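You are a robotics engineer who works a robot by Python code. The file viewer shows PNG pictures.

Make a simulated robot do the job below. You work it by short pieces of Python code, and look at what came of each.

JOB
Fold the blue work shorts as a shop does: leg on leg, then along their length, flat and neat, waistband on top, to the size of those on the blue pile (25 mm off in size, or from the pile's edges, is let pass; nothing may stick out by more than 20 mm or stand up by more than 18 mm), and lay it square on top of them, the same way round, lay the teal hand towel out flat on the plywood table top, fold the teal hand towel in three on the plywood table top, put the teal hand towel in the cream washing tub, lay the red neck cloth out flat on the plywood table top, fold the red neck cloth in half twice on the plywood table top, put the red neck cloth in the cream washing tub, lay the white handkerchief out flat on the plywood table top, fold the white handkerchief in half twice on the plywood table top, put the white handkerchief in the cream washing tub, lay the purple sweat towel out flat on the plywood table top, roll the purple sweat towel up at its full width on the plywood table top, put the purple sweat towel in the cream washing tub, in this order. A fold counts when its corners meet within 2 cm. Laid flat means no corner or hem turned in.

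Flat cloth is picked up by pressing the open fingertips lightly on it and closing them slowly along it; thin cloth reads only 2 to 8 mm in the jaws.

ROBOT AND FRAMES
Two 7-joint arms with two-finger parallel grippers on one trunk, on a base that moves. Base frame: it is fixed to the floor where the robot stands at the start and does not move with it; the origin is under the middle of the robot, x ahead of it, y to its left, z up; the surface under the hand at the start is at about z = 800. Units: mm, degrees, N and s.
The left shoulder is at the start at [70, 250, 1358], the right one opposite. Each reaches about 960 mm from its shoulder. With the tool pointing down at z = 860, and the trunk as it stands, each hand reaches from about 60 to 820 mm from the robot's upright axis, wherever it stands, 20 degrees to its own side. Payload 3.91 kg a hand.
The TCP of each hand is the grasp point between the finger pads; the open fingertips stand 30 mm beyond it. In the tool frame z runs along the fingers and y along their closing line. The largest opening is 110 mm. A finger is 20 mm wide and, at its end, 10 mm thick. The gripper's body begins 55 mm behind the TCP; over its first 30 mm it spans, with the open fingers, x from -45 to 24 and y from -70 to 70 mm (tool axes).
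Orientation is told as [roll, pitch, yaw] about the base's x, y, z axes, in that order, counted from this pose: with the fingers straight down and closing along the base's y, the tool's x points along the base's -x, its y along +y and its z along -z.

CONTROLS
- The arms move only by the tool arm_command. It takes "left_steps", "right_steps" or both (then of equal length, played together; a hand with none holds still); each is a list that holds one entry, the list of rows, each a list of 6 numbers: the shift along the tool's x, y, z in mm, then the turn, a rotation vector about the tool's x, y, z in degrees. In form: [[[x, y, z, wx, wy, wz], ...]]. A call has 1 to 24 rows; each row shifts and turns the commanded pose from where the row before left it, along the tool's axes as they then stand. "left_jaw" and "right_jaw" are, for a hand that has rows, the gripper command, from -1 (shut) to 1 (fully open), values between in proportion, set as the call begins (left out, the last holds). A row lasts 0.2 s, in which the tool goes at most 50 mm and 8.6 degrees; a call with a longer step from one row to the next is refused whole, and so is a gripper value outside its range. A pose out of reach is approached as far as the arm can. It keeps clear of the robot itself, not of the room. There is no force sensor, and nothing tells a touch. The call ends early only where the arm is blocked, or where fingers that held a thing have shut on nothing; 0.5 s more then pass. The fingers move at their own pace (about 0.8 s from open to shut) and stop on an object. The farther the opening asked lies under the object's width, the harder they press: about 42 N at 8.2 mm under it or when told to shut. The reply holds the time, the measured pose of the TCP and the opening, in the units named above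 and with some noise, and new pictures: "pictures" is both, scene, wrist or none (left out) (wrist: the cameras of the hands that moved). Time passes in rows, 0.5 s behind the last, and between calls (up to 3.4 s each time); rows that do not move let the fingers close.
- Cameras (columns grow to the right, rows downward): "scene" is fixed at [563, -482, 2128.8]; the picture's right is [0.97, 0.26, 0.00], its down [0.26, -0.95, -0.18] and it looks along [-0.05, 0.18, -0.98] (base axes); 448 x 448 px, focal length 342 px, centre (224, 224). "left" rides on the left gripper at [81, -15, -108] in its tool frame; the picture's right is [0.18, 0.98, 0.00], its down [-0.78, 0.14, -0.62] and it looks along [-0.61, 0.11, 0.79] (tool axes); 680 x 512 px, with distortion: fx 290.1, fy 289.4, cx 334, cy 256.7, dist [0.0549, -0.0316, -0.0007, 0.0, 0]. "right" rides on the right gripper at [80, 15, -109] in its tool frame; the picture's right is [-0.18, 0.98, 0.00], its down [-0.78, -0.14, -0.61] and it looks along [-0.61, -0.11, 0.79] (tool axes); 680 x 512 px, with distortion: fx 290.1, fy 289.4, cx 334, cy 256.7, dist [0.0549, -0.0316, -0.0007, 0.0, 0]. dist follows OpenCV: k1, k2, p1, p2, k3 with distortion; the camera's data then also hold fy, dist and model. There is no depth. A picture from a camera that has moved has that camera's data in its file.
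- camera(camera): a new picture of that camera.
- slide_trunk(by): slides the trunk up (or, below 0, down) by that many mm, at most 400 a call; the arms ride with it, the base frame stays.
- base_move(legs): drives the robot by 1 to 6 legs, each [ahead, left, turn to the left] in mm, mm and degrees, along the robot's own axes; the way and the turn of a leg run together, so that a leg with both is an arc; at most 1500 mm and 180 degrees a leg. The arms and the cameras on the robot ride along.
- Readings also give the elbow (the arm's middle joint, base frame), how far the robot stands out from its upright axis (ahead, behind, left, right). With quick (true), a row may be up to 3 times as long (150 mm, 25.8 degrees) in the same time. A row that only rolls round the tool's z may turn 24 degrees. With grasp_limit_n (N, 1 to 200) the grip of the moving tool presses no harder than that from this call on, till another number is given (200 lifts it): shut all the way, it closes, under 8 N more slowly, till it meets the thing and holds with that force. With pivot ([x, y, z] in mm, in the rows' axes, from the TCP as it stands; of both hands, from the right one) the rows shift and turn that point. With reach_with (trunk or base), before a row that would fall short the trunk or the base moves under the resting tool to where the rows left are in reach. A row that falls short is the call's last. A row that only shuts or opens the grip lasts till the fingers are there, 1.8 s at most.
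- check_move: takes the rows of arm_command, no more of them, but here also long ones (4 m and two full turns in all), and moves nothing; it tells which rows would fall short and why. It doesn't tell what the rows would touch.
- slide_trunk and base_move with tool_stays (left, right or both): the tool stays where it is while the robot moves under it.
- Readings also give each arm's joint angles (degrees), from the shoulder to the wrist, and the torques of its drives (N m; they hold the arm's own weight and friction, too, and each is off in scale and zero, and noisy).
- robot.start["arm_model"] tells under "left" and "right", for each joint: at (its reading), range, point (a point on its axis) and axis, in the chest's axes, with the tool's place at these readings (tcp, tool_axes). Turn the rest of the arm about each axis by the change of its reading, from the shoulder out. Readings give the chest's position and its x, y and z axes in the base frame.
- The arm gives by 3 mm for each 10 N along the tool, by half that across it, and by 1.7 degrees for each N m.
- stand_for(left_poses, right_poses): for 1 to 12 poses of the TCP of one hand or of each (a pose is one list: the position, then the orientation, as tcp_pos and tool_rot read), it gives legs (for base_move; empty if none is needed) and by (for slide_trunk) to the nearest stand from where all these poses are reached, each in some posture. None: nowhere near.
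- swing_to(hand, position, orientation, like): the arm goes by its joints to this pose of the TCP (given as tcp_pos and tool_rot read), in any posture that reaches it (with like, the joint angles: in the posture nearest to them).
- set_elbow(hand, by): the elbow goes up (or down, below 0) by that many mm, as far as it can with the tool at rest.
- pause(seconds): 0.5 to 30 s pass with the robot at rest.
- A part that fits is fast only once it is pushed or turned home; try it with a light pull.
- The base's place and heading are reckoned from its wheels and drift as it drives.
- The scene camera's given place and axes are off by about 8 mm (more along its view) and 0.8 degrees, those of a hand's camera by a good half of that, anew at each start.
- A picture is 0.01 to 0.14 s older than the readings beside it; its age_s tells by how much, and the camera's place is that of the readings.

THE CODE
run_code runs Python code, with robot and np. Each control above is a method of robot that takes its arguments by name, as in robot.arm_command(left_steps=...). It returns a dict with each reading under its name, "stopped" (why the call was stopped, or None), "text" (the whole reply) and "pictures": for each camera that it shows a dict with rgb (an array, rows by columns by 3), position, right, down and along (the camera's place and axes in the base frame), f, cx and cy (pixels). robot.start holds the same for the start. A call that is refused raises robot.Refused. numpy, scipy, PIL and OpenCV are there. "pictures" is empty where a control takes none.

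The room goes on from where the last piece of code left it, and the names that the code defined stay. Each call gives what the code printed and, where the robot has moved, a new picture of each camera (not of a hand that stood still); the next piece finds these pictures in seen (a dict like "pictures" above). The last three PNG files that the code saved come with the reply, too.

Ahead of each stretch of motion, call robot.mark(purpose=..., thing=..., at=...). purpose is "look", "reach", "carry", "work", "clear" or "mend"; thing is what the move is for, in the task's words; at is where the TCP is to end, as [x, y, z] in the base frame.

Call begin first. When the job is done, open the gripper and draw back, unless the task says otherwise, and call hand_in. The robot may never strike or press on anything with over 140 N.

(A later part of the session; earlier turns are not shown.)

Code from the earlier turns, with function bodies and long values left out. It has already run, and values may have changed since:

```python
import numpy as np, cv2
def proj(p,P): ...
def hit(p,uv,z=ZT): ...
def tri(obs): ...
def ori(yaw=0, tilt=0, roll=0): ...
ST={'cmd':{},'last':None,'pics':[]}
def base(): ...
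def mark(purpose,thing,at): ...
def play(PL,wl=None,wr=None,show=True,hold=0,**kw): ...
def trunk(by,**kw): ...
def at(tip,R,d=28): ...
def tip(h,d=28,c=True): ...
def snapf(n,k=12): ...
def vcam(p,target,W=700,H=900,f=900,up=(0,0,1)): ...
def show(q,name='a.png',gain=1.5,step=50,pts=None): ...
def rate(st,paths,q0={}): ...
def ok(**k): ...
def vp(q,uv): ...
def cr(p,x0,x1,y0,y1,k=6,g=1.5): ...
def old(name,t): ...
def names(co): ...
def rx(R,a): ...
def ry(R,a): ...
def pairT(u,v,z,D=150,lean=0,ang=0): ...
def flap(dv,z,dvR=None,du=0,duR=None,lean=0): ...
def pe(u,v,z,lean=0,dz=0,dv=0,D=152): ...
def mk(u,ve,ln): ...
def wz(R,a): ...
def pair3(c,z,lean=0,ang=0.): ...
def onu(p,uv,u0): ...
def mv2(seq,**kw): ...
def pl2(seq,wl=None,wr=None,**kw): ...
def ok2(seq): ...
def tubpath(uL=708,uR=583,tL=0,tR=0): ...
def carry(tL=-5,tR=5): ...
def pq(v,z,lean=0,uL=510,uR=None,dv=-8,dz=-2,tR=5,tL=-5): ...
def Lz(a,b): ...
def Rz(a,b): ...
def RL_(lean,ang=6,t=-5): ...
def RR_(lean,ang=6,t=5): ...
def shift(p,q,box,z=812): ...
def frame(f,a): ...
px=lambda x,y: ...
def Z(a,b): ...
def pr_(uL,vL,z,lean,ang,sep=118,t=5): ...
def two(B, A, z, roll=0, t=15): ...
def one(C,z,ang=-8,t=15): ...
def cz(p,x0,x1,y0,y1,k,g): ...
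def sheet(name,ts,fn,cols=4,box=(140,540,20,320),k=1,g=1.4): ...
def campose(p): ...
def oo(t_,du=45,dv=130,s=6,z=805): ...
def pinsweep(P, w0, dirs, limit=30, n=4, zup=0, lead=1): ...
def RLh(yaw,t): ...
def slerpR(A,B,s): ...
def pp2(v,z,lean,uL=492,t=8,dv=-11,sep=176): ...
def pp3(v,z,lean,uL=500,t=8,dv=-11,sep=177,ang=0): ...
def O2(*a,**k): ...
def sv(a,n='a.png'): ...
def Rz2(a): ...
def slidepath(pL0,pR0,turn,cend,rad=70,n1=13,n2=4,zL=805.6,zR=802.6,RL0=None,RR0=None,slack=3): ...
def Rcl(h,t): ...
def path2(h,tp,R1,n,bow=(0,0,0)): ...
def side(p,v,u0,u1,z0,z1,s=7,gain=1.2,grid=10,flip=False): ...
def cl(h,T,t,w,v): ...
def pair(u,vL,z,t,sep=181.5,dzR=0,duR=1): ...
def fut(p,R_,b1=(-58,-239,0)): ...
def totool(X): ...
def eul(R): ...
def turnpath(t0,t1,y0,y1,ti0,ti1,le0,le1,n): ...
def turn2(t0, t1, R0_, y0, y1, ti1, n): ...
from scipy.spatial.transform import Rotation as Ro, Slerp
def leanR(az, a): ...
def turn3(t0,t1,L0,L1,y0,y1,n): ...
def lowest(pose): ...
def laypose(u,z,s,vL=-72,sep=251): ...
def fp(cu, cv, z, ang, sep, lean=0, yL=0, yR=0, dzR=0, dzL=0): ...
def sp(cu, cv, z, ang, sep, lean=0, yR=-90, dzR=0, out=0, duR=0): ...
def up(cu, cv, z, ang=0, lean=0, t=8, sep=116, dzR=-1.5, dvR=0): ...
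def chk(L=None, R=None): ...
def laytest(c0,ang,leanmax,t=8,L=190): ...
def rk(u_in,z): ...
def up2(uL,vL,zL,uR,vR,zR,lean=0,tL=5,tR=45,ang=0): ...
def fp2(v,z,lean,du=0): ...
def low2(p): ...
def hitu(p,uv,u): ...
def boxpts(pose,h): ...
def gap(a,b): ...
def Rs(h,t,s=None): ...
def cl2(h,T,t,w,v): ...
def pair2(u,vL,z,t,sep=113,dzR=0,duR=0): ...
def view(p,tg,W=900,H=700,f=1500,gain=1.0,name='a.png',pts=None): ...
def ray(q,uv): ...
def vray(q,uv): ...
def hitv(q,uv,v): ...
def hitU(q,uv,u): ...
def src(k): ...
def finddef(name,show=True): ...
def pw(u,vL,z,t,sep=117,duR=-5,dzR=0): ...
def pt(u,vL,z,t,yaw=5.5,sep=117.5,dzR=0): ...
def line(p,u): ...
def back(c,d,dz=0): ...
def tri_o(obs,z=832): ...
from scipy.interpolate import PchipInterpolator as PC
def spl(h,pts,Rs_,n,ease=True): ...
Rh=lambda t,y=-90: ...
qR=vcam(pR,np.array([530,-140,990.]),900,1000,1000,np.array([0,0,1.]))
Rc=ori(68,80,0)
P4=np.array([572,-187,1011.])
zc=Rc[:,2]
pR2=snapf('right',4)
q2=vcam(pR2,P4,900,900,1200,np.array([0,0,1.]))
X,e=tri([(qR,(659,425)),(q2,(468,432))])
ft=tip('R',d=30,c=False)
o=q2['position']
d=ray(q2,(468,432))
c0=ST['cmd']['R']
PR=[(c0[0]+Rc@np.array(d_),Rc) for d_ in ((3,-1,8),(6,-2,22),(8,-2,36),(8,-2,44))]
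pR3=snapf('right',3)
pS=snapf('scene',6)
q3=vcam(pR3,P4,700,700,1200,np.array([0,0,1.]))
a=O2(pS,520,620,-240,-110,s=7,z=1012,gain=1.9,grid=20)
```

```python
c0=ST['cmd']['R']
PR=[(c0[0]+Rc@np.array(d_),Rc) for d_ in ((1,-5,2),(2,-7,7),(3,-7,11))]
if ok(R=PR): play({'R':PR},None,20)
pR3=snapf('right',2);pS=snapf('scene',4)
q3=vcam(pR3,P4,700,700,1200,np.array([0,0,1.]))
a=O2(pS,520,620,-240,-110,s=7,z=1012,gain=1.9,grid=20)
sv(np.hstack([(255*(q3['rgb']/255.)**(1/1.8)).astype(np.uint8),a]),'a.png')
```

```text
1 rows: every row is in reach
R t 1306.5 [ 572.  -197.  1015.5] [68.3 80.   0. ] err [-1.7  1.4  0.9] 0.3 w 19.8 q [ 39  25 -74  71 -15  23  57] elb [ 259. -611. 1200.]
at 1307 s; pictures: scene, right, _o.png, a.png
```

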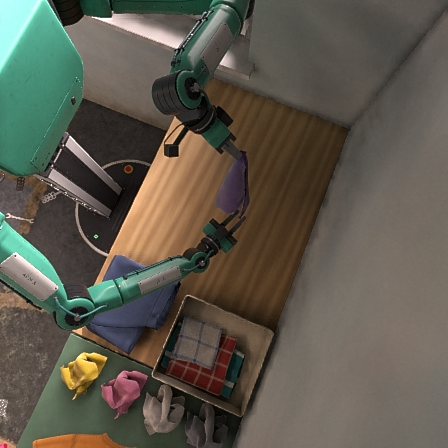

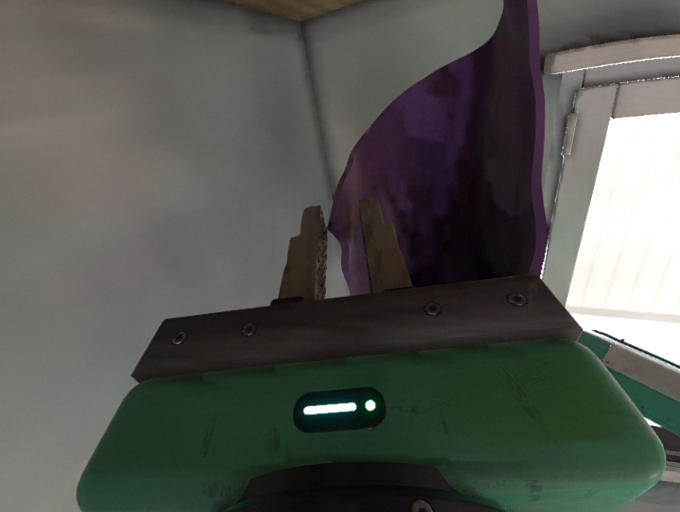

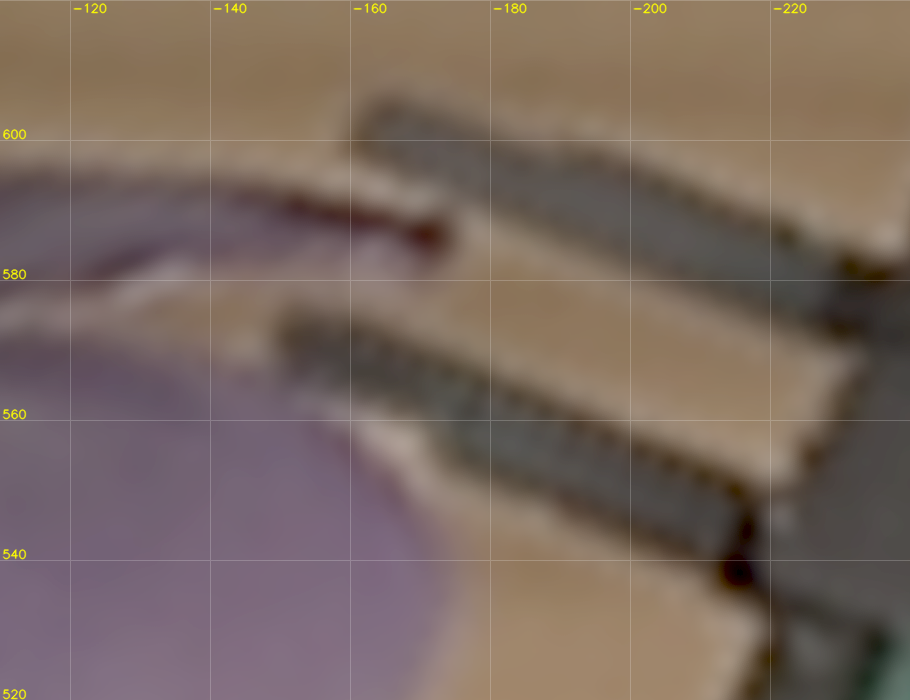

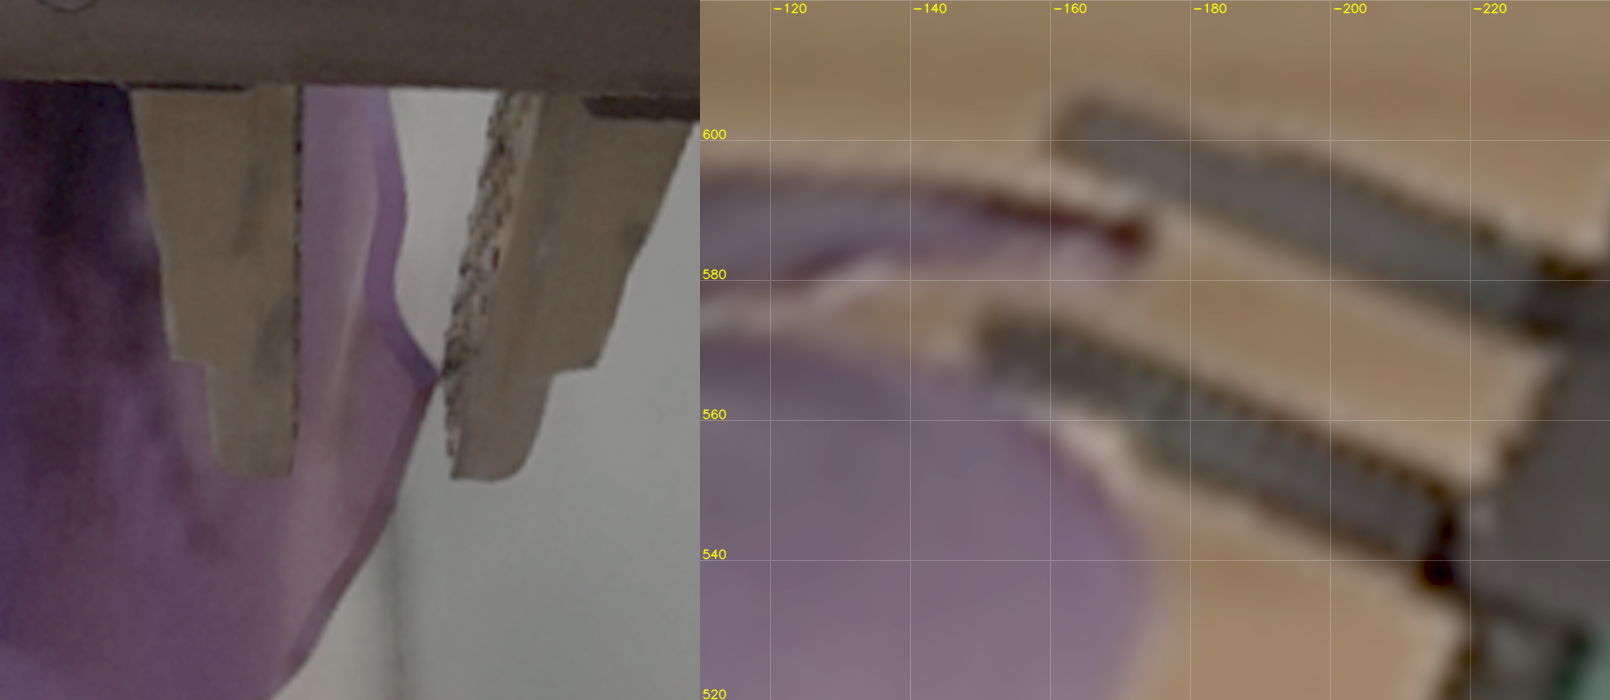

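```python
c0=ST['cmd']['R']
play({'R':[(c0[0]+Rc@np.array([-0.5,-1,4]),Rc)]},None,0,hold=2,grasp_limit_n=35)
print(tip('L').round(1),tip('R').round(1),np.linalg.norm(tip('L')-tip('R')))
qL=ST['last']['left_joint angles'];qR_=ST['last']['right_joint angles']
# final poses for the sideways lay: L far, R near
for bs in ((-45,-208,0,1400),(-45,-170,0,1380),(-45,-170,0,1330),(-70,-170,0,1330)):
  for vE in (-50,):
    Ls=[at((560,-10,1200),Rh(25,60)),at((660,-300,1090),Rh(18,50)),at((660,-200,950),Rh(14,50)),at((660,vE,812),Rh(8,45))]
    Rr=[at((450,-370,1200),ori(90,40)),at((290,-300,1090),ori(0,5)),at((290,-200,950),rx(ori(0,10),-10)),at((290,vE,822),rx(ori(0,10),-22))]
    rate(bs,{'L':Ls,'R':Rr})
```

```text
R t 1307.7 [ 574.9 -193.2 1014.8] [68.4 80.   0.1] err [-1.2  1.9  0.4] 0.4 w 2.6 q [ 39  24 -74  70 -15  23  57] elb [ 261. -606. 1200.]
[ 530. -120. 1375.] [ 586.4 -169.5 1009.5] 373.14121702910643
(-45, -208, 0, 1400)  | L e0 j2 0..46 j4 49..115 j6 89 j7 83..125 elb v23..318 u307..412 z1177 | R e0 j2 -18..56 j4 68..139 j6 94 j7 99..126 elb v-783..-313 u236..418 z1149
(-45, -170, 0, 1380)  | L e0 j2 -5..41 j4 51..114 j6 92 j7 87..128 elb v24..328 u334..413 z1166 | R e246 j2 -16..63 j4 114..144 j6 115 j7 123..172 elb v-771..-290 u-104..201 z992
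(-45, -170, 0, 1330)  | L e0 j2 -4..40 j4 59..113 j6 94 j7 91..128 elb v27..327 u339..419 z1145 | R e203 j2 -16..64 j4 114..144 j6 115 j7 125..172 elb v-771..-293 u-35..193 z936
(-70, -170, 0, 1330)  | L e0 j2 -7..39 j4 51..108 j6 93 j7 86..125 elb v11..319 u320..392 z1146 | R e189 j2 -11..61 j4 110..144 j6 115 j7 122..172 elb v-761..-321 u-29..218 z934
at 1308 s; pictures: scene, right
```

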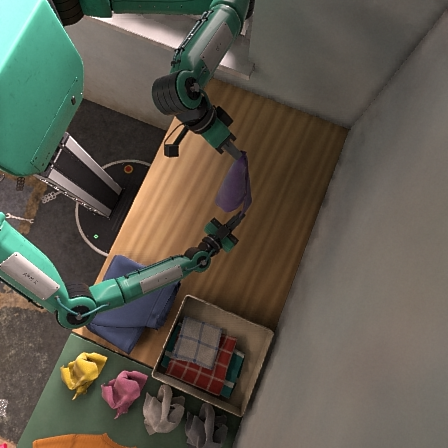

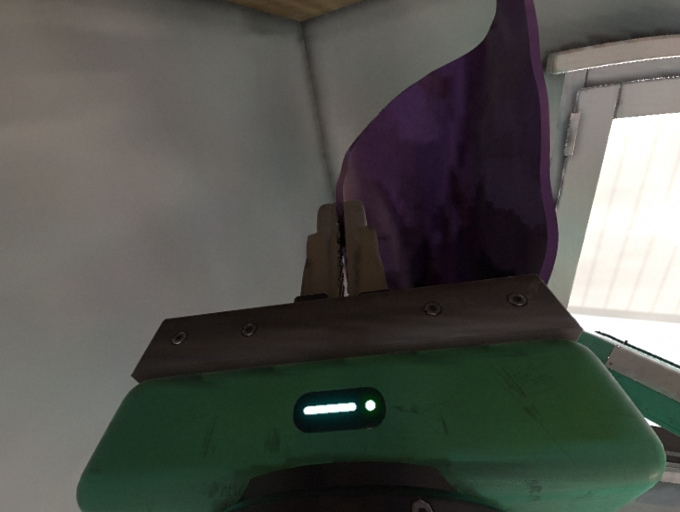

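```python
tL0,tR0=tip('L'),tip('R');RL0,RR0=ST['cmd']['L'][1],ST['cmd']['R'][1]
M0=(tL0+tR0)/2;d0=(tL0-tR0)/np.linalg.norm(tL0-tR0);d1=np.array([1,0,0.])
M1=np.array([485,-300,1165.]);RL1=Rh(20,50);RR1=ori(0,12,0)
n=20;PL=[];PR=[]
om=np.arccos(d0@d1)
for i in range(1,n+1):
    s=i/n;e=s*s*(3-2*s)*.5+s*.5
    d=(np.sin((1-e)*om)*d0+np.sin(e*om)*d1)/np.sin(om);M=M0+(M1-M0)*e;sep=373-7*min(1,2*s)
    PL.append(at(M+d*sep/2,slerpR(RL0,RL1,e)));PR.append(at(M-d*sep/2,slerpR(RR0,RR1,e)))
print([round(gap(a,b_)) for a,b_ in zip(PL,PR)][::2])
rate((*base()[:3],base()[3]),{'L':PL[::2]+PL[-1:],'R':PR[::2]+PR[-1:]})
print(ok(L=PL,R=PR))
```

```text
[308, 306, 304, 302, 289, 276, 261, 252, 242, 230]
(np.float64(-45.07522613499061), np.float64(-208.46696138448286), np.float64(-8.881784197001252e-16), np.float64(1485.3))  | L e0 j2 0..31 j4 64..119 j6 98 j7 115..140 elb v22..236 u374..420 z1385 | R e0 j2 26..41 j4 73..140 j6 99 j7 58..107 elb v-709..-616 u206..353 z1200
13 rows: every row is in reach
True
at 1309 s; pictures: scene
```

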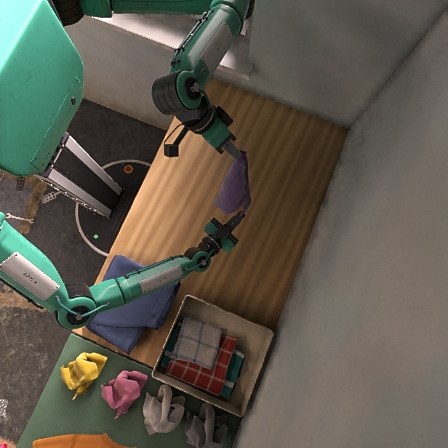

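```python
mark('work','purple sweat towel',PR[-1][0])
play({'L':PL,'R':PR},None,None,hold=3)
pR=snapf('right',4);pS=snapf('scene',6);pL=snapf('left',4)
a=O2(pS,200,760,-460,-140,s=2,z=1050,gain=1.9,grid=20)
```

```text
L t 1313.9 [ 657.8 -301.  1192.4] [ 48.3  13.1 -15.3] err [-0.6 -1.   1.1] 0.2 w 1.9 q [ 73   0 -80  66  52 -82 115] elb [ 407.   24. 1372.]
R t 1313.9 [ 295.2 -301.5 1193.3] [ 0.2 12.2  0.2] err [-1.  -1.5  0.9] 0.4 w 2.6 q [  54   32  -79  141   50 -109   98] elb [ 307. -653. 1282.]
at 1315 s; pictures: scene, right, left, _o.png
```

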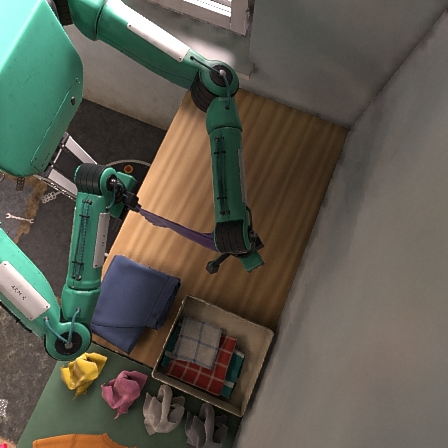

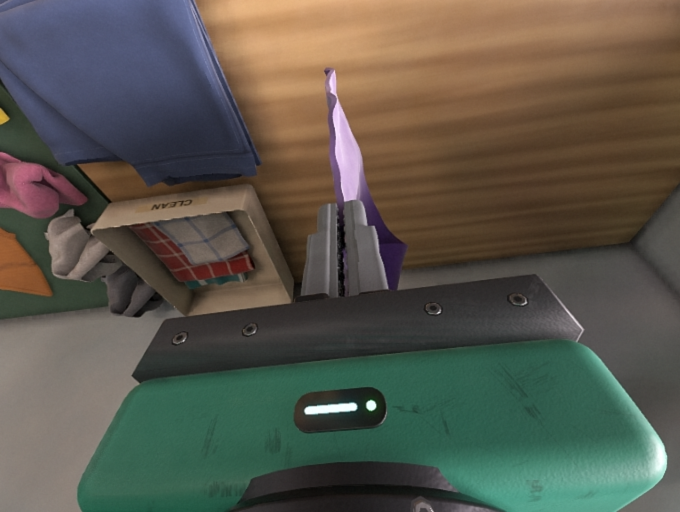

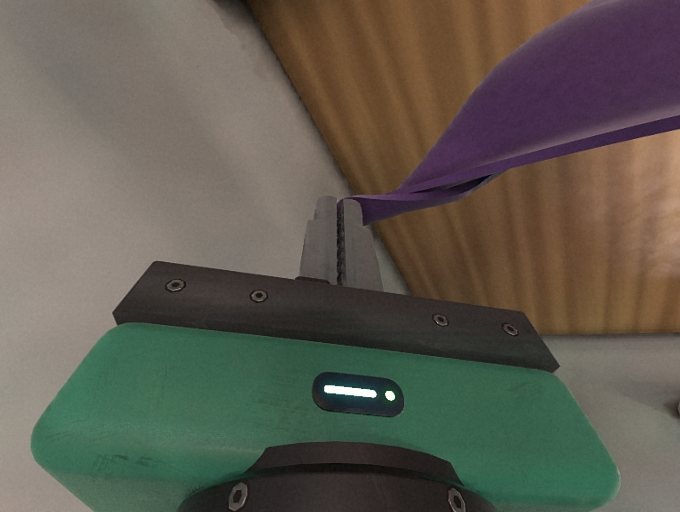

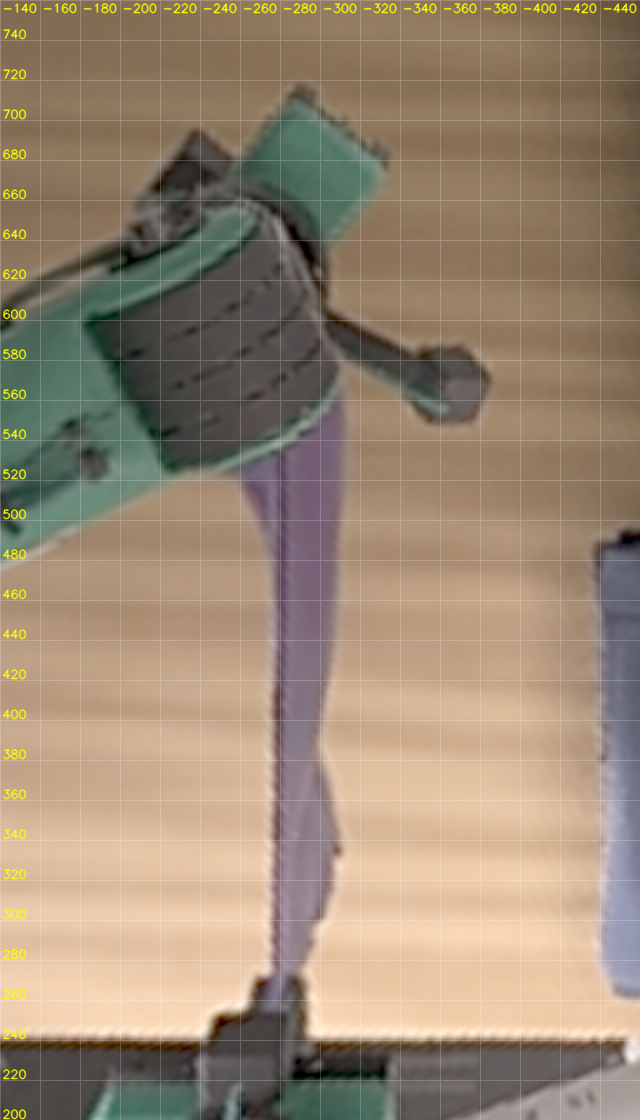

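```python
pL=snapf('left',12);pR=snapf('right',12)
qL=vcam(pL,np.array([610,-300,1110.]),1200,900,700,np.array([0,0,1.])); show(qL,'/tmp/a.png',gain=2.0)
qR=vcam(pR,np.array([560,-280,1000.]),800,1000,1000,np.array([0,0,1.])); show(qR,'/tmp/b.png',gain=1.8)
sv(cr(pL,300,540,120,260,6,2.0),'c.png')
print(pL['position'],pR['position'])
```

```text
[ 581.5 -372.4 1286.5] [ 190.2 -291.8 1286.5]
at 1315 s; pictures: a.png, b.png, c.png
```

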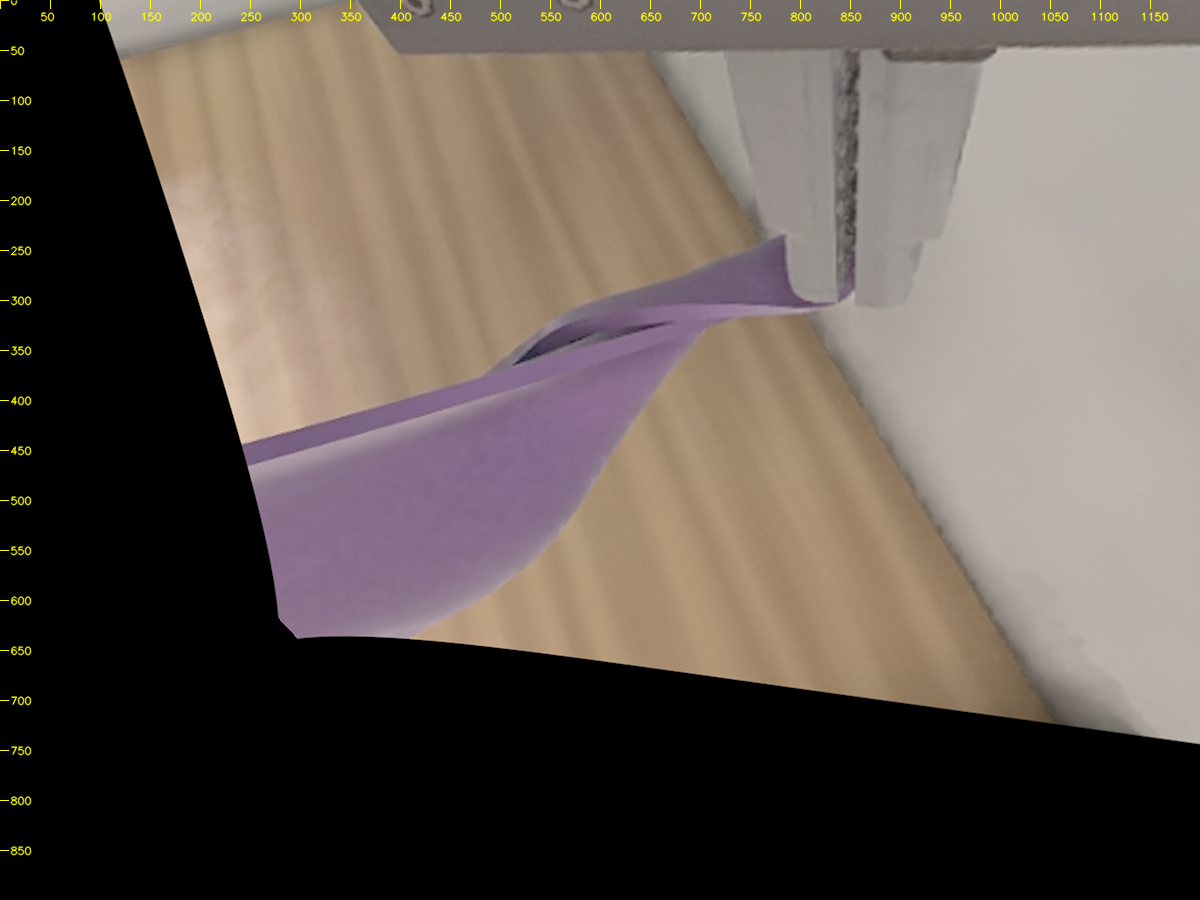

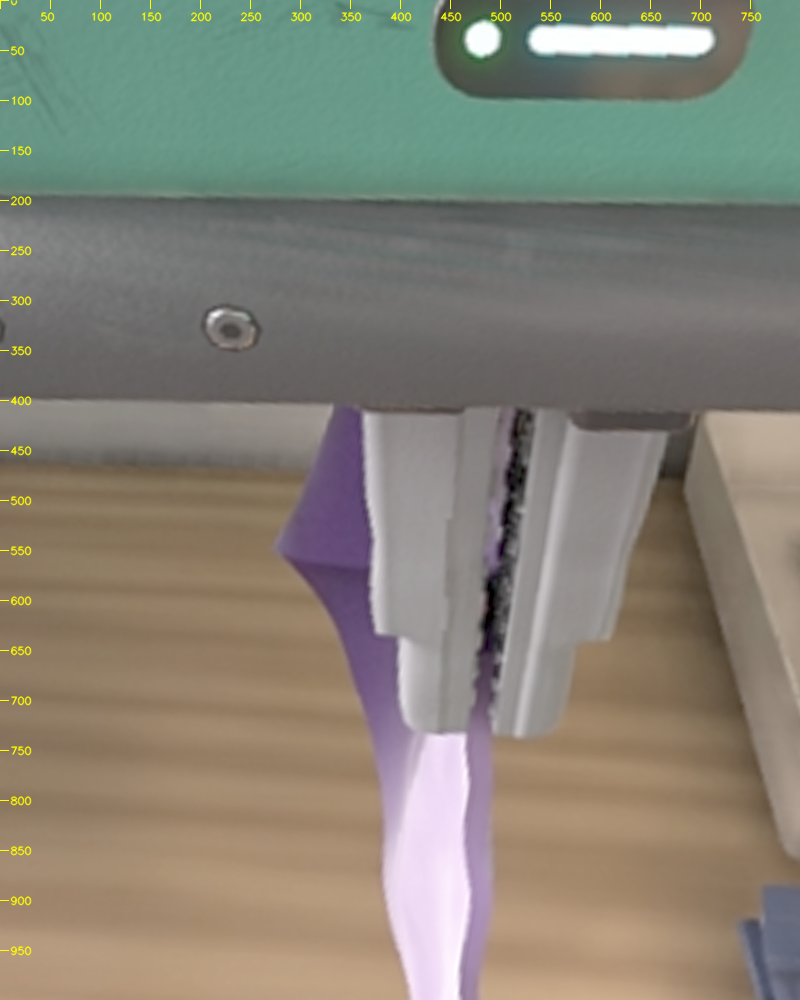

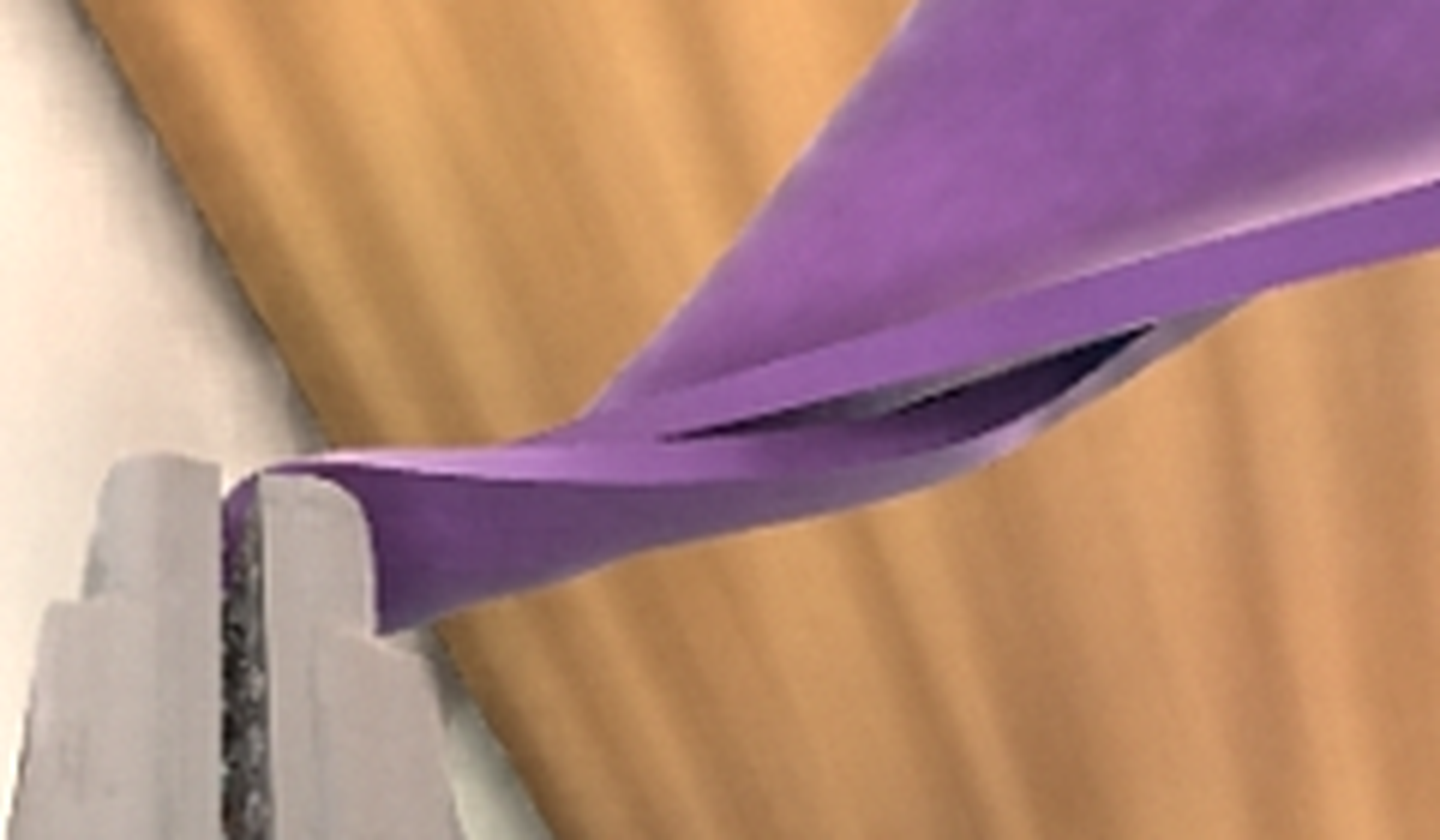

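```python
tL=tip('L');n=23
ys=np.linspace(50,-135,n+1)[1:]
PL=[at(tL+np.array([-4,0,0])*min(1,(i+1)/6),Rh(20,y)) for i,y in enumerate(ys)]
mark('mend','purple sweat towel',PL[-1][0])
if ok(L=PL): play({'L':PL},hold=1)
pR=snapf('right',4);pS=snapf('scene',6);pL=snapf('left',4)
qR=vcam(pR,np.array([560,-280,1000.]),800,900,900,np.array([0,0,1.])); show(qR,'/tmp/b.png',gain=1.8)
```

```text
25 rows: every row is in reach
L t 1320.5 [ 654.1 -300.2 1192.5] [-136.8  -14.4   14.1] err [-0.3 -0.2  1.2] 0.1 w 1.9 q [  86    0 -101   67   71  -70  -63] elb [ 421.   25. 1452.]
at 1321 s; pictures: scene, left, b.png
```

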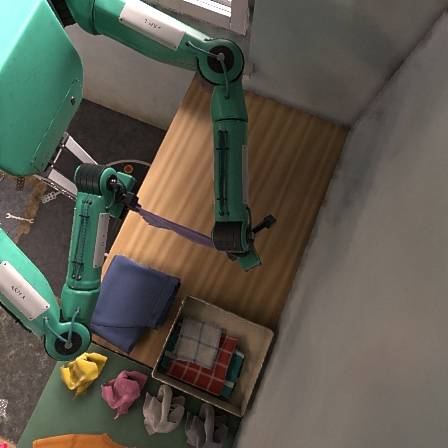

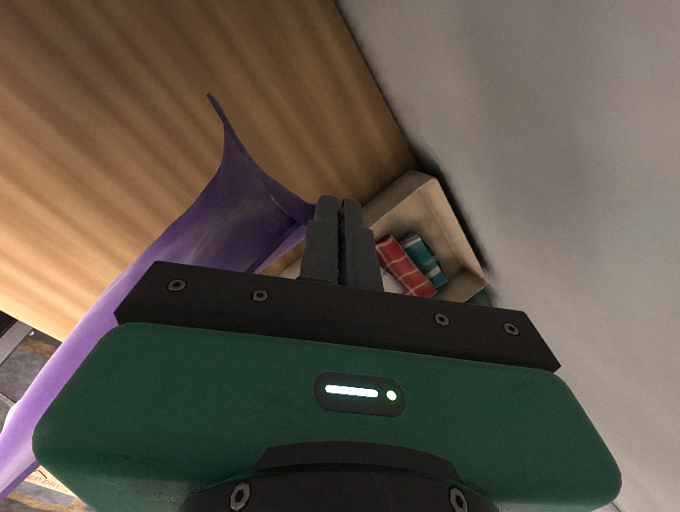

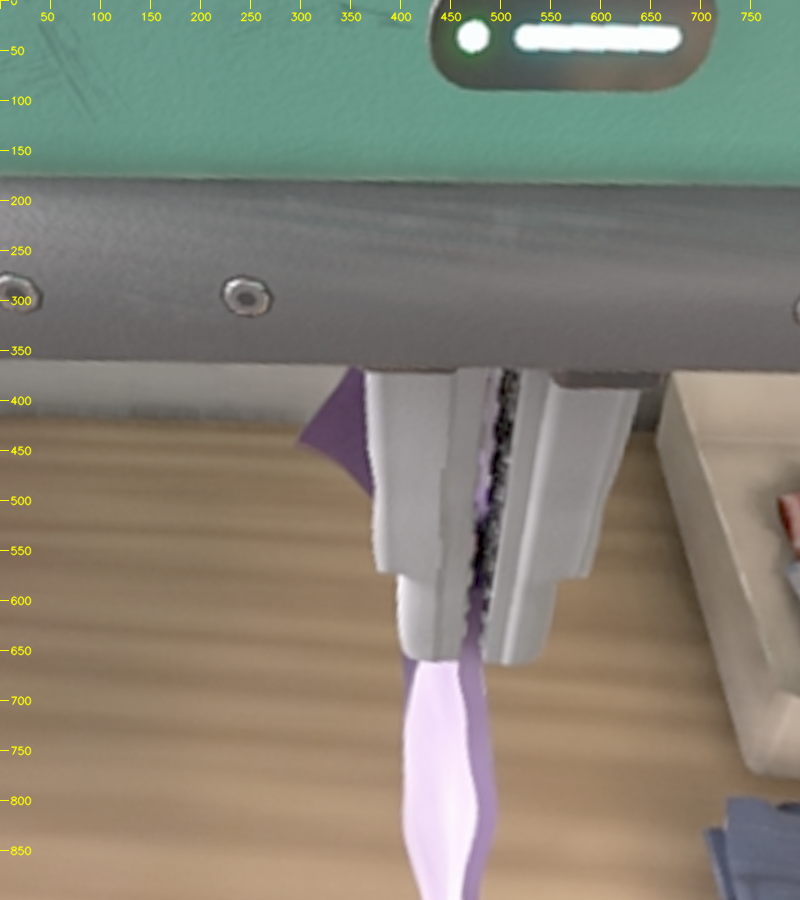

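```python
pL=snapf('left',12);pR=snapf('right',8);pS=snapf('scene',8)
sv(cr(pL,110,400,60,300,5,2.0),'c.png')
a=O2(pL,480,720,-380,-160,s=4,z=915,gain=1.9,grid=20)
print(pL['position'])
print(tri([(pL,(208,95)),(qR,(298,440))]))
```

```text
[ 658.1 -230.9 1315.5]
(array([ 644.4, -207. ,  941.2]), [5.3, 5.3])
at 1321 s; pictures: c.png, _o.png
```

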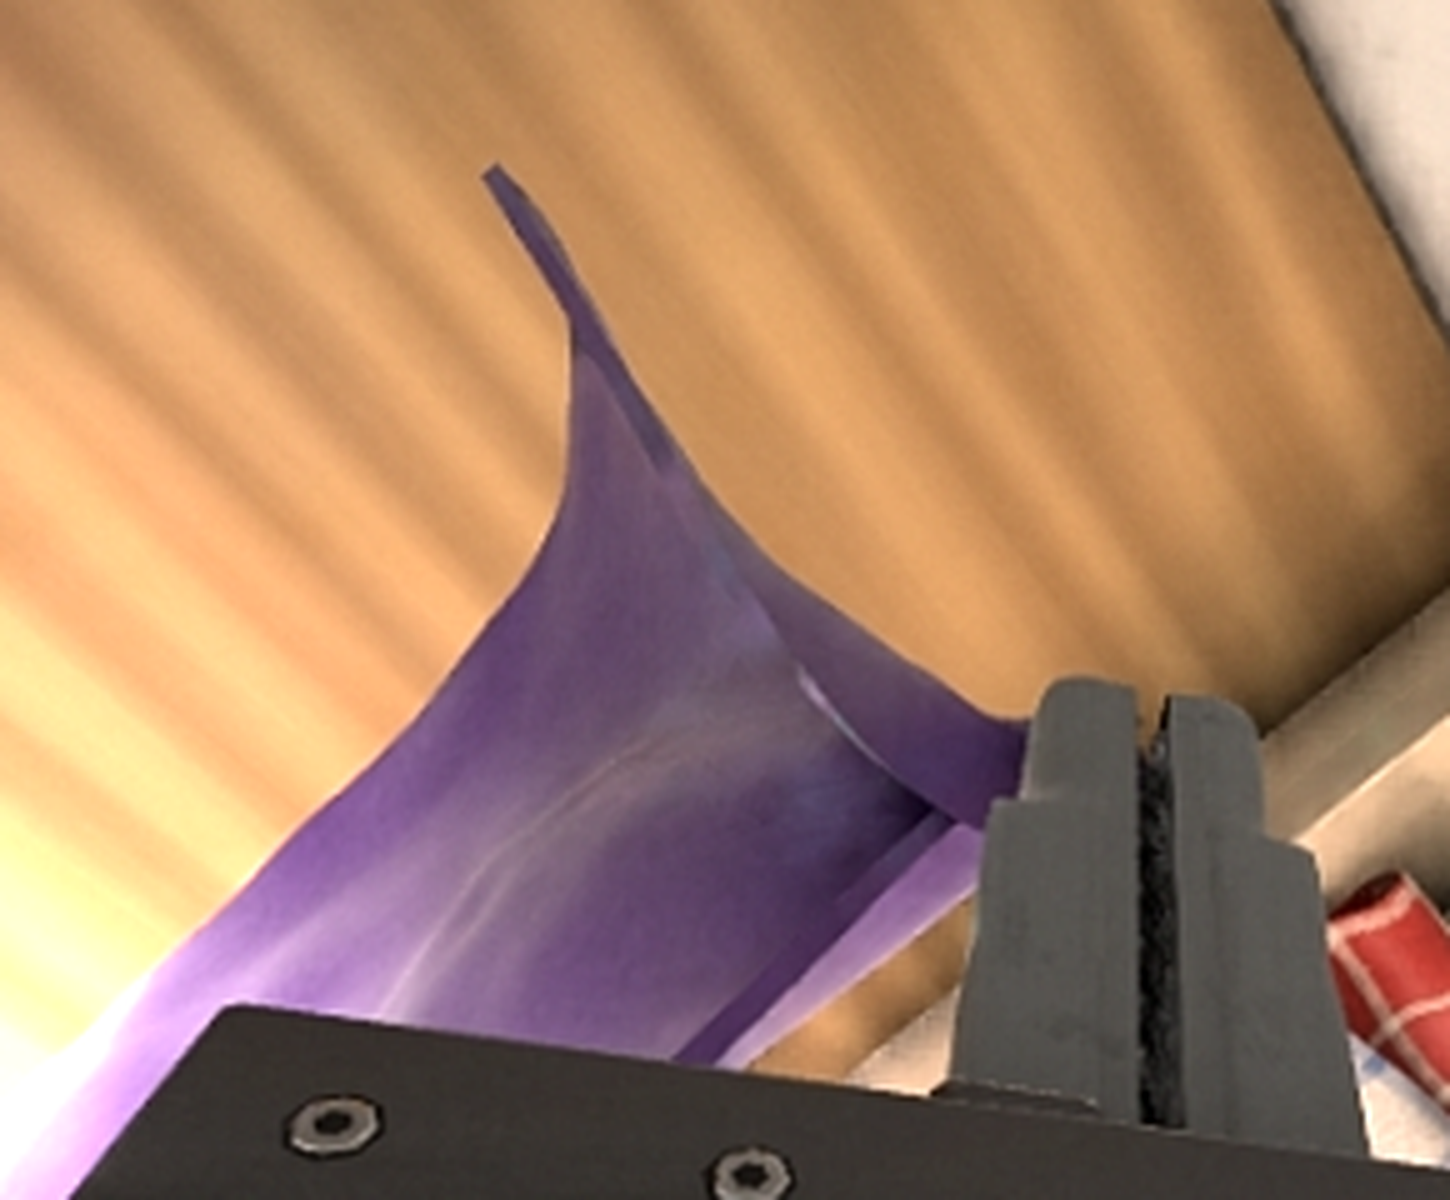

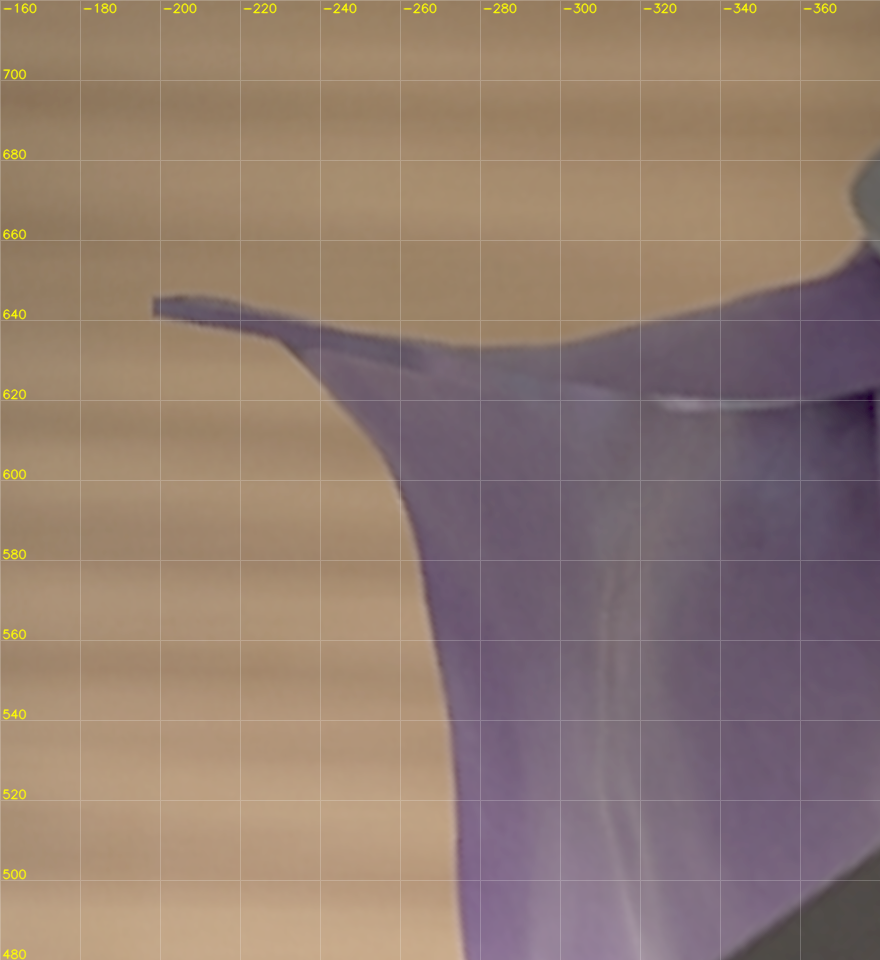

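```python
def lp(v,z,lean,tl=12,yawL=-135,dzL=0,sep=364,uR=300,tR=6):
    return at((uR+sep,v,z+dzL),rx(Rh(tl,yawL),min(lean,12)*0.5)),at((uR,v,z),rx(ori(0,tR,0),lean))
way=[(10,1075,22),(5,1048,24),(-30,1035,25),(-80,1015,26),(-135,975,28),(-190,920,30),(-245,862,32),(-288,828,34),(-303,820,35)]
for ch in (1400,1370):
    PP=[lp(*w) for w in way]
    rate((*base()[:3],ch),{'L':[p[0] for p in PP],'R':[p[1] for p in PP]})
print([round(gap(*p)) for p in PP],low2(PP[-1][1]))
```

```text
(np.float64(-45.07522613499061), np.float64(-208.46696138448286), np.float64(-8.881784197001252e-16), 1400)  | L e63 j2 -23..33 j4 2..82 j6 76 j7 -97..-77 elb v-132..247 u328..394 z1205 | R e0 j2 -2..47 j4 109..121 j6 87 j7 63..105 elb v-740..-419 u142..354 z1124
(np.float64(-45.07522613499061), np.float64(-208.46696138448286), np.float64(-8.881784197001252e-16), 1370)  | L e66 j2 -23..34 j4 2..83 j6 78 j7 -96..-76 elb v-132..250 u338..399 z1185 | R e0 j2 -3..49 j4 110..124 j6 88 j7 66..108 elb v-750..-414 u148..369 z1110
[220, 220, 220, 220, 220, 219, 219, 219, 219] 845.4118219760267
at 1321 s; pictures: none, as the robot has not moved
```

```python
def lp(v,z,lean,tl=14,yawL=-135,dzL=0,sep=364,uR=285,tR=6,lL=-4):
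    return at((uR+sep,v,z+dzL),rx(Rh(tl,yawL),lL)),at((uR,v,z),rx(ori(0,tR,0),lean))
way=[(25,1075,22),(20,1048,24),(-15,1035,25),(-65,1015,26),(-120,975,28),(-175,920,30),(-230,862,32),(-273,828,34),(-288,820,35)]
PP=[lp(*w) for w in way]
for st in ((-45,-208,0,1400),(-45,-208,0,1360),(-45,-245,0,1380),(-45,-260,0,1380)):
    rate(st,{'L':[p[0] for p in PP],'R':[p[1] for p in PP]})
# winding poses: fingers pointing at each other; phi = roll about the finger axis, 0 = camera down
def Rw(h,phi,dip=0):
    s=1 if h=='L' else -1
    R_=rx(ori(-90*s,0,0),-s*(90-dip))
    return R_@Ro.from_euler('z',phi*s,degrees=True).as_matrix()
print(Rw('L',0).round(2),Rw('R',0).round(2),Rw('L',90).round(2),Rw('R',90).round(2),sep='\n')
for st in ((-45,-208,0,1380),(-100,-180,0,1380),(-150,-170,0,1380),(-150,-200,0,1300)):
  for u in (300,450):
    rate(st,{'L':[at((u,-45,940),Rw('L',0))],'R':[at((u,-275,940),Rw('R',0))]},{'L':[47,54,-77,114,58,-80,-29],'R':[40,50,-80,100,0,0,0]})
```

```text
(-45, -208, 0, 1400)  | L e0 j2 -9..41 j4 32..87 j6 69 j7 -85..-76 elb v-42..292 u333..374 z1176 | R e0 j2 -5..46 j4 108..122 j6 88 j7 67..106 elb v-733..-401 u138..351 z1114
(-45, -208, 0, 1360)  | L e0 j2 -5..42 j4 42..89 j6 71 j7 -85..-74 elb v-13..296 u333..383 z1149 | R e0 j2 -6..48 j4 110..125 j6 89 j7 71..110 elb v-745..-394 u147..372 z1096
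(-45, -245, 0, 1380)  | L e0 j2 0..45 j4 45..88 j6 70 j7 -89..-77 elb v-21..276 u317..371 z1156 | R e0 j2 -10..42 j4 103..120 j6 87 j7 72..108 elb v-750..-400 u151..356 z1090
(-45, -260, 0, 1380)  | L e0 j2 1..46 j4 47..88 j6 69 j7 -90..-78 elb v-20..268 u311..367 z1155 | R e0 j2 -12..40 j4 100..118 j6 87 j7 73..108 elb v-754..-401 u155..355 z1084
[[-0.  1.  0.]
 [ 0.  0. -1.]
 [-1. -0. -0.]]
[[-0. -1.  0.]
 [-0.  0.  1.]
 [-1.  0. -0.]]
[[ 1.  0.  0.]
 [ 0. -0. -1.]
 [-0.  1. -0.]]
[[ 1. -0.  0.]
 [-0. -0.  1.]
 [-0. -1. -0.]]
(-45, -208, 0, 1380)  | L e0 j2 45..45 j4 98..98 j6 64 j7 -114..-114 elb v320..320 u-2..-2 z1093 | R e0 j2 51..51 j4 101..101 j6 41 j7 25..25 elb v-758..-758 u185..185 z1171
(-45, -208, 0, 1380)  | L e0 j2 34..34 j4 77..77 j6 73 j7 -106..-106 elb v262..262 u110..110 z1057 | R e0 j2 41..41 j4 80..80 j6 51 j7 37..37 elb v-706..-706 u264..264 z1178
(-100, -180, 0, 1380)  | L e0 j2 39..39 j4 92..92 j6 64 j7 -109..-109 elb v317..317 u-16..-16 z1065 | R e0 j2 51..51 j4 94..94 j6 47 j7 30..30 elb v-728..-728 u150..150 z1184
(-100, -180, 0, 1380)  | L e0 j2 28..28 j4 68..68 j6 75 j7 -105..-105 elb v252..252 u105..105 z1050 | R e0 j2 38..38 j4 69..69 j6 59 j7 41..41 elb v-663..-663 u227..227 z1182
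(-150, -170, 0, 1380)  | L e0 j2 35..35 j4 86..86 j6 67 j7 -106..-106 elb v304..304 u-27..-27 z1052 | R e0 j2 48..48 j4 86..86 j6 52 j7 34..34 elb v-704..-704 u123..123 z1187
(-150, -170, 0, 1380)  | L e0 j2 23..23 j4 57..57 j6 79 j7 -106..-106 elb v230..230 u103..103 z1057 | R e0 j2 33..33 j4 57..57 j6 66 j7 45..45 elb v-623..-623 u199..199 z1180
(-150, -200, 0, 1300)  | L e0 j2 44..44 j4 97..97 j6 64 j7 -99..-99 elb v322..322 u-31..-31 z1010 | R e0 j2 51..51 j4 100..100 j6 42 j7 37..37 elb v-751..-751 u134..134 z1148
(-150, -200, 0, 1300)  | L e0 j2 30..30 j4 70..70 j6 76 j7 -96..-96 elb v247..247 u91..91 z997 | R e0 j2 38..38 j4 73..73 j6 56 j7 48..48 elb v-681..-681 u208..208 z1148
at 1321 s; pictures: none, as the robot has not moved
```

```python
mark('work','purple sweat towel',(285,-288,850))
trunk(-95)
def pairpath(ws,n,f=lp):
    W=np.array(ws,float);d=np.r_[0,np.cumsum(np.linalg.norm(np.diff(W[:,:2],axis=0),axis=1))];d/=d[-1];F=PC(d,W)
    out=[]
    for i in range(1,n+1):
        s=i/n;e=s*s*(3-2*s)*.5+s*.5;out.append(f(*F(e)))
    return [p[0] for p in out],[p[1] for p in out]
g=lp(25,1078,22);n=12
PL=path2('L',g[0][0]+28*g[0][1][:,2],g[0][1],n,bow=(0,0,15));PR=path2('R',g[1][0]+28*g[1][1][:,2],g[1][1],n,bow=(0,0,15))
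print([round(np.linalg.norm((a[0]+28*a[1][:,2])-(b_[0]+28*b_[1][:,2]))) for a,b_ in zip(PL,PR)])
A,B=pairpath([(25,1078,22),(22,1052,24),(-15,1036,25),(-65,1015,26),(-120,975,28),(-175,920,30)],11)
PL+=[PL[-1]]+A;PR+=[PR[-1]]+B
if ok(L=PL,R=PR): play({'L':PL,'R':PR},hold=0)
pR=snapf('right',4);pS=snapf('scene',6);pL=snapf('left',4)
a=O2(pS,220,760,-300,100,s=2,z=810,gain=1.7,grid=20)
```

```text
L t 1323.0 [ 653.8 -300.3 1098.8] [-136.6  -14.3   14.2] err [0. 0. 0.] 0.0 w 1.9 q [  86    0 -102   67   72  -70  -63] elb [ 422.   24. 1361.]
R t 1323.0 [ 294.4 -300.8 1098.4] [ 0.3 12.2  0.2] err [0. 0. 0.] 0.0 w 2.6 q [  54   32  -79  141   50 -109   98] elb [ 307. -652. 1187.]
base [ -45.1 -208.5   -0.  1390.8]
[363, 363, 363, 363, 363, 364, 364, 364, 364, 364, 364, 364]
14 rows: every row is in reach
L t 1329.1 [ 643.9 -173.2  947.2] [-135.3   -7.2   12.6] err [ 1.7 -0.1  0.1] 0.1 w 1.9 q [  74   14 -104   69   69  -58  -70] elb [ 399.  121. 1277.]
R t 1329.1 [ 282.2 -189.   943.9] [-0.2  5.6 29.7] err [ 0.1 -0.1 -0.2] 0.4 w 2.6 q [ 43  32 -93 122  33 -60  96] elb [ 260. -652. 1134.]
at 1329 s; pictures: scene, right, left, _o.png
```

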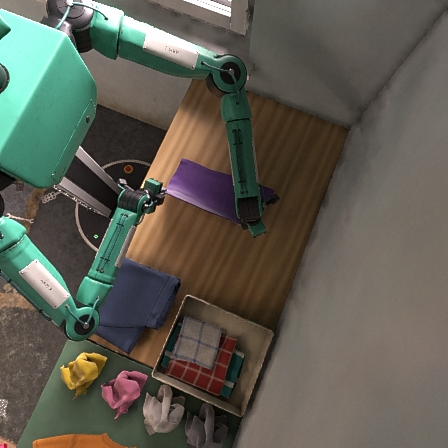

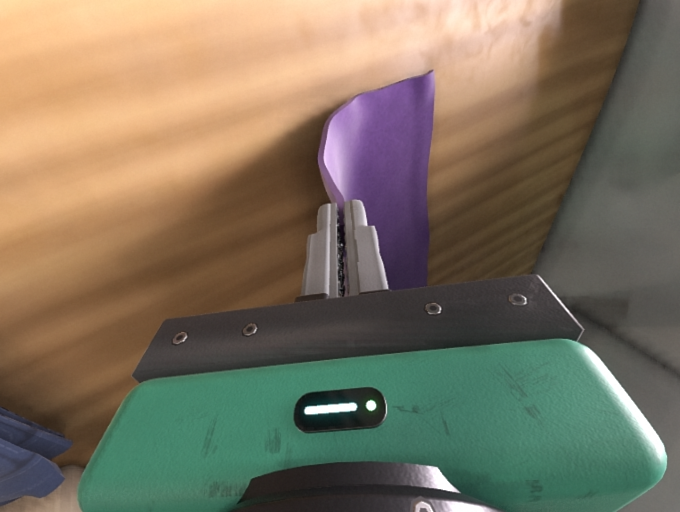

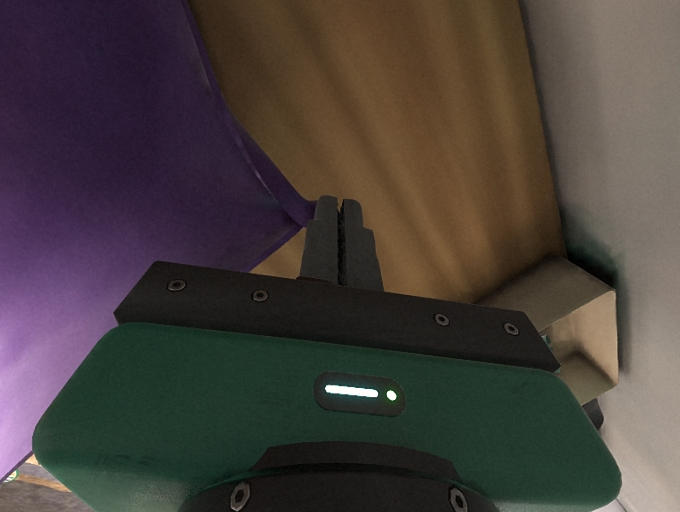

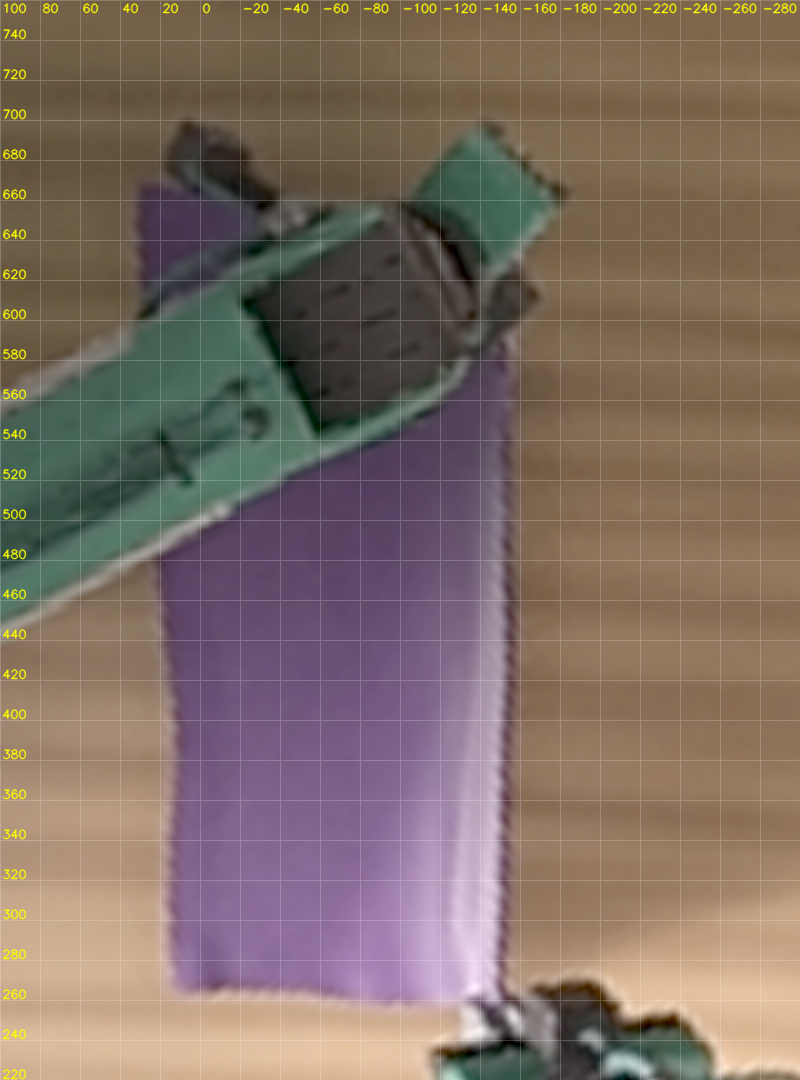

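```python
A,B=pairpath([(-175,920,30),(-230,862,32),(-270,830,34),(-286,821,35)],7)
if ok(L=A,R=B): play({'L':A,'R':B},hold=0)
pR=snapf('right',6);pS=snapf('scene',8);pL=snapf('left',8)
a=O2(pL,560,720,-340,-180,s=6,z=810,gain=2.0,grid=20);sv(a,'b.png')
a=O2(pS,220,760,-340,60,s=2,z=808,gain=1.7,grid=20)
```

```text
4 rows: every row is in reach
L t 1332.0 [ 643.2 -284.7  847.4] [-135.3   -7.3   12.6] err [ 0.9 -0.6 -0.7] 0.2 w 1.9 q [  63   -8 -104   37   70  -51  -78] elb [ 371.  -31. 1207.]
R t 1332.0 [ 282.2 -301.3  844.4] [ 0.1  6.1 34.5] err [0.2 0.6 0.6] 0.5 w 2.6 q [ 38  47 -99 113  32 -32  85] elb [ 199. -735. 1163.]
at 1332 s; pictures: scene, right, left, b.png, _o.png
```

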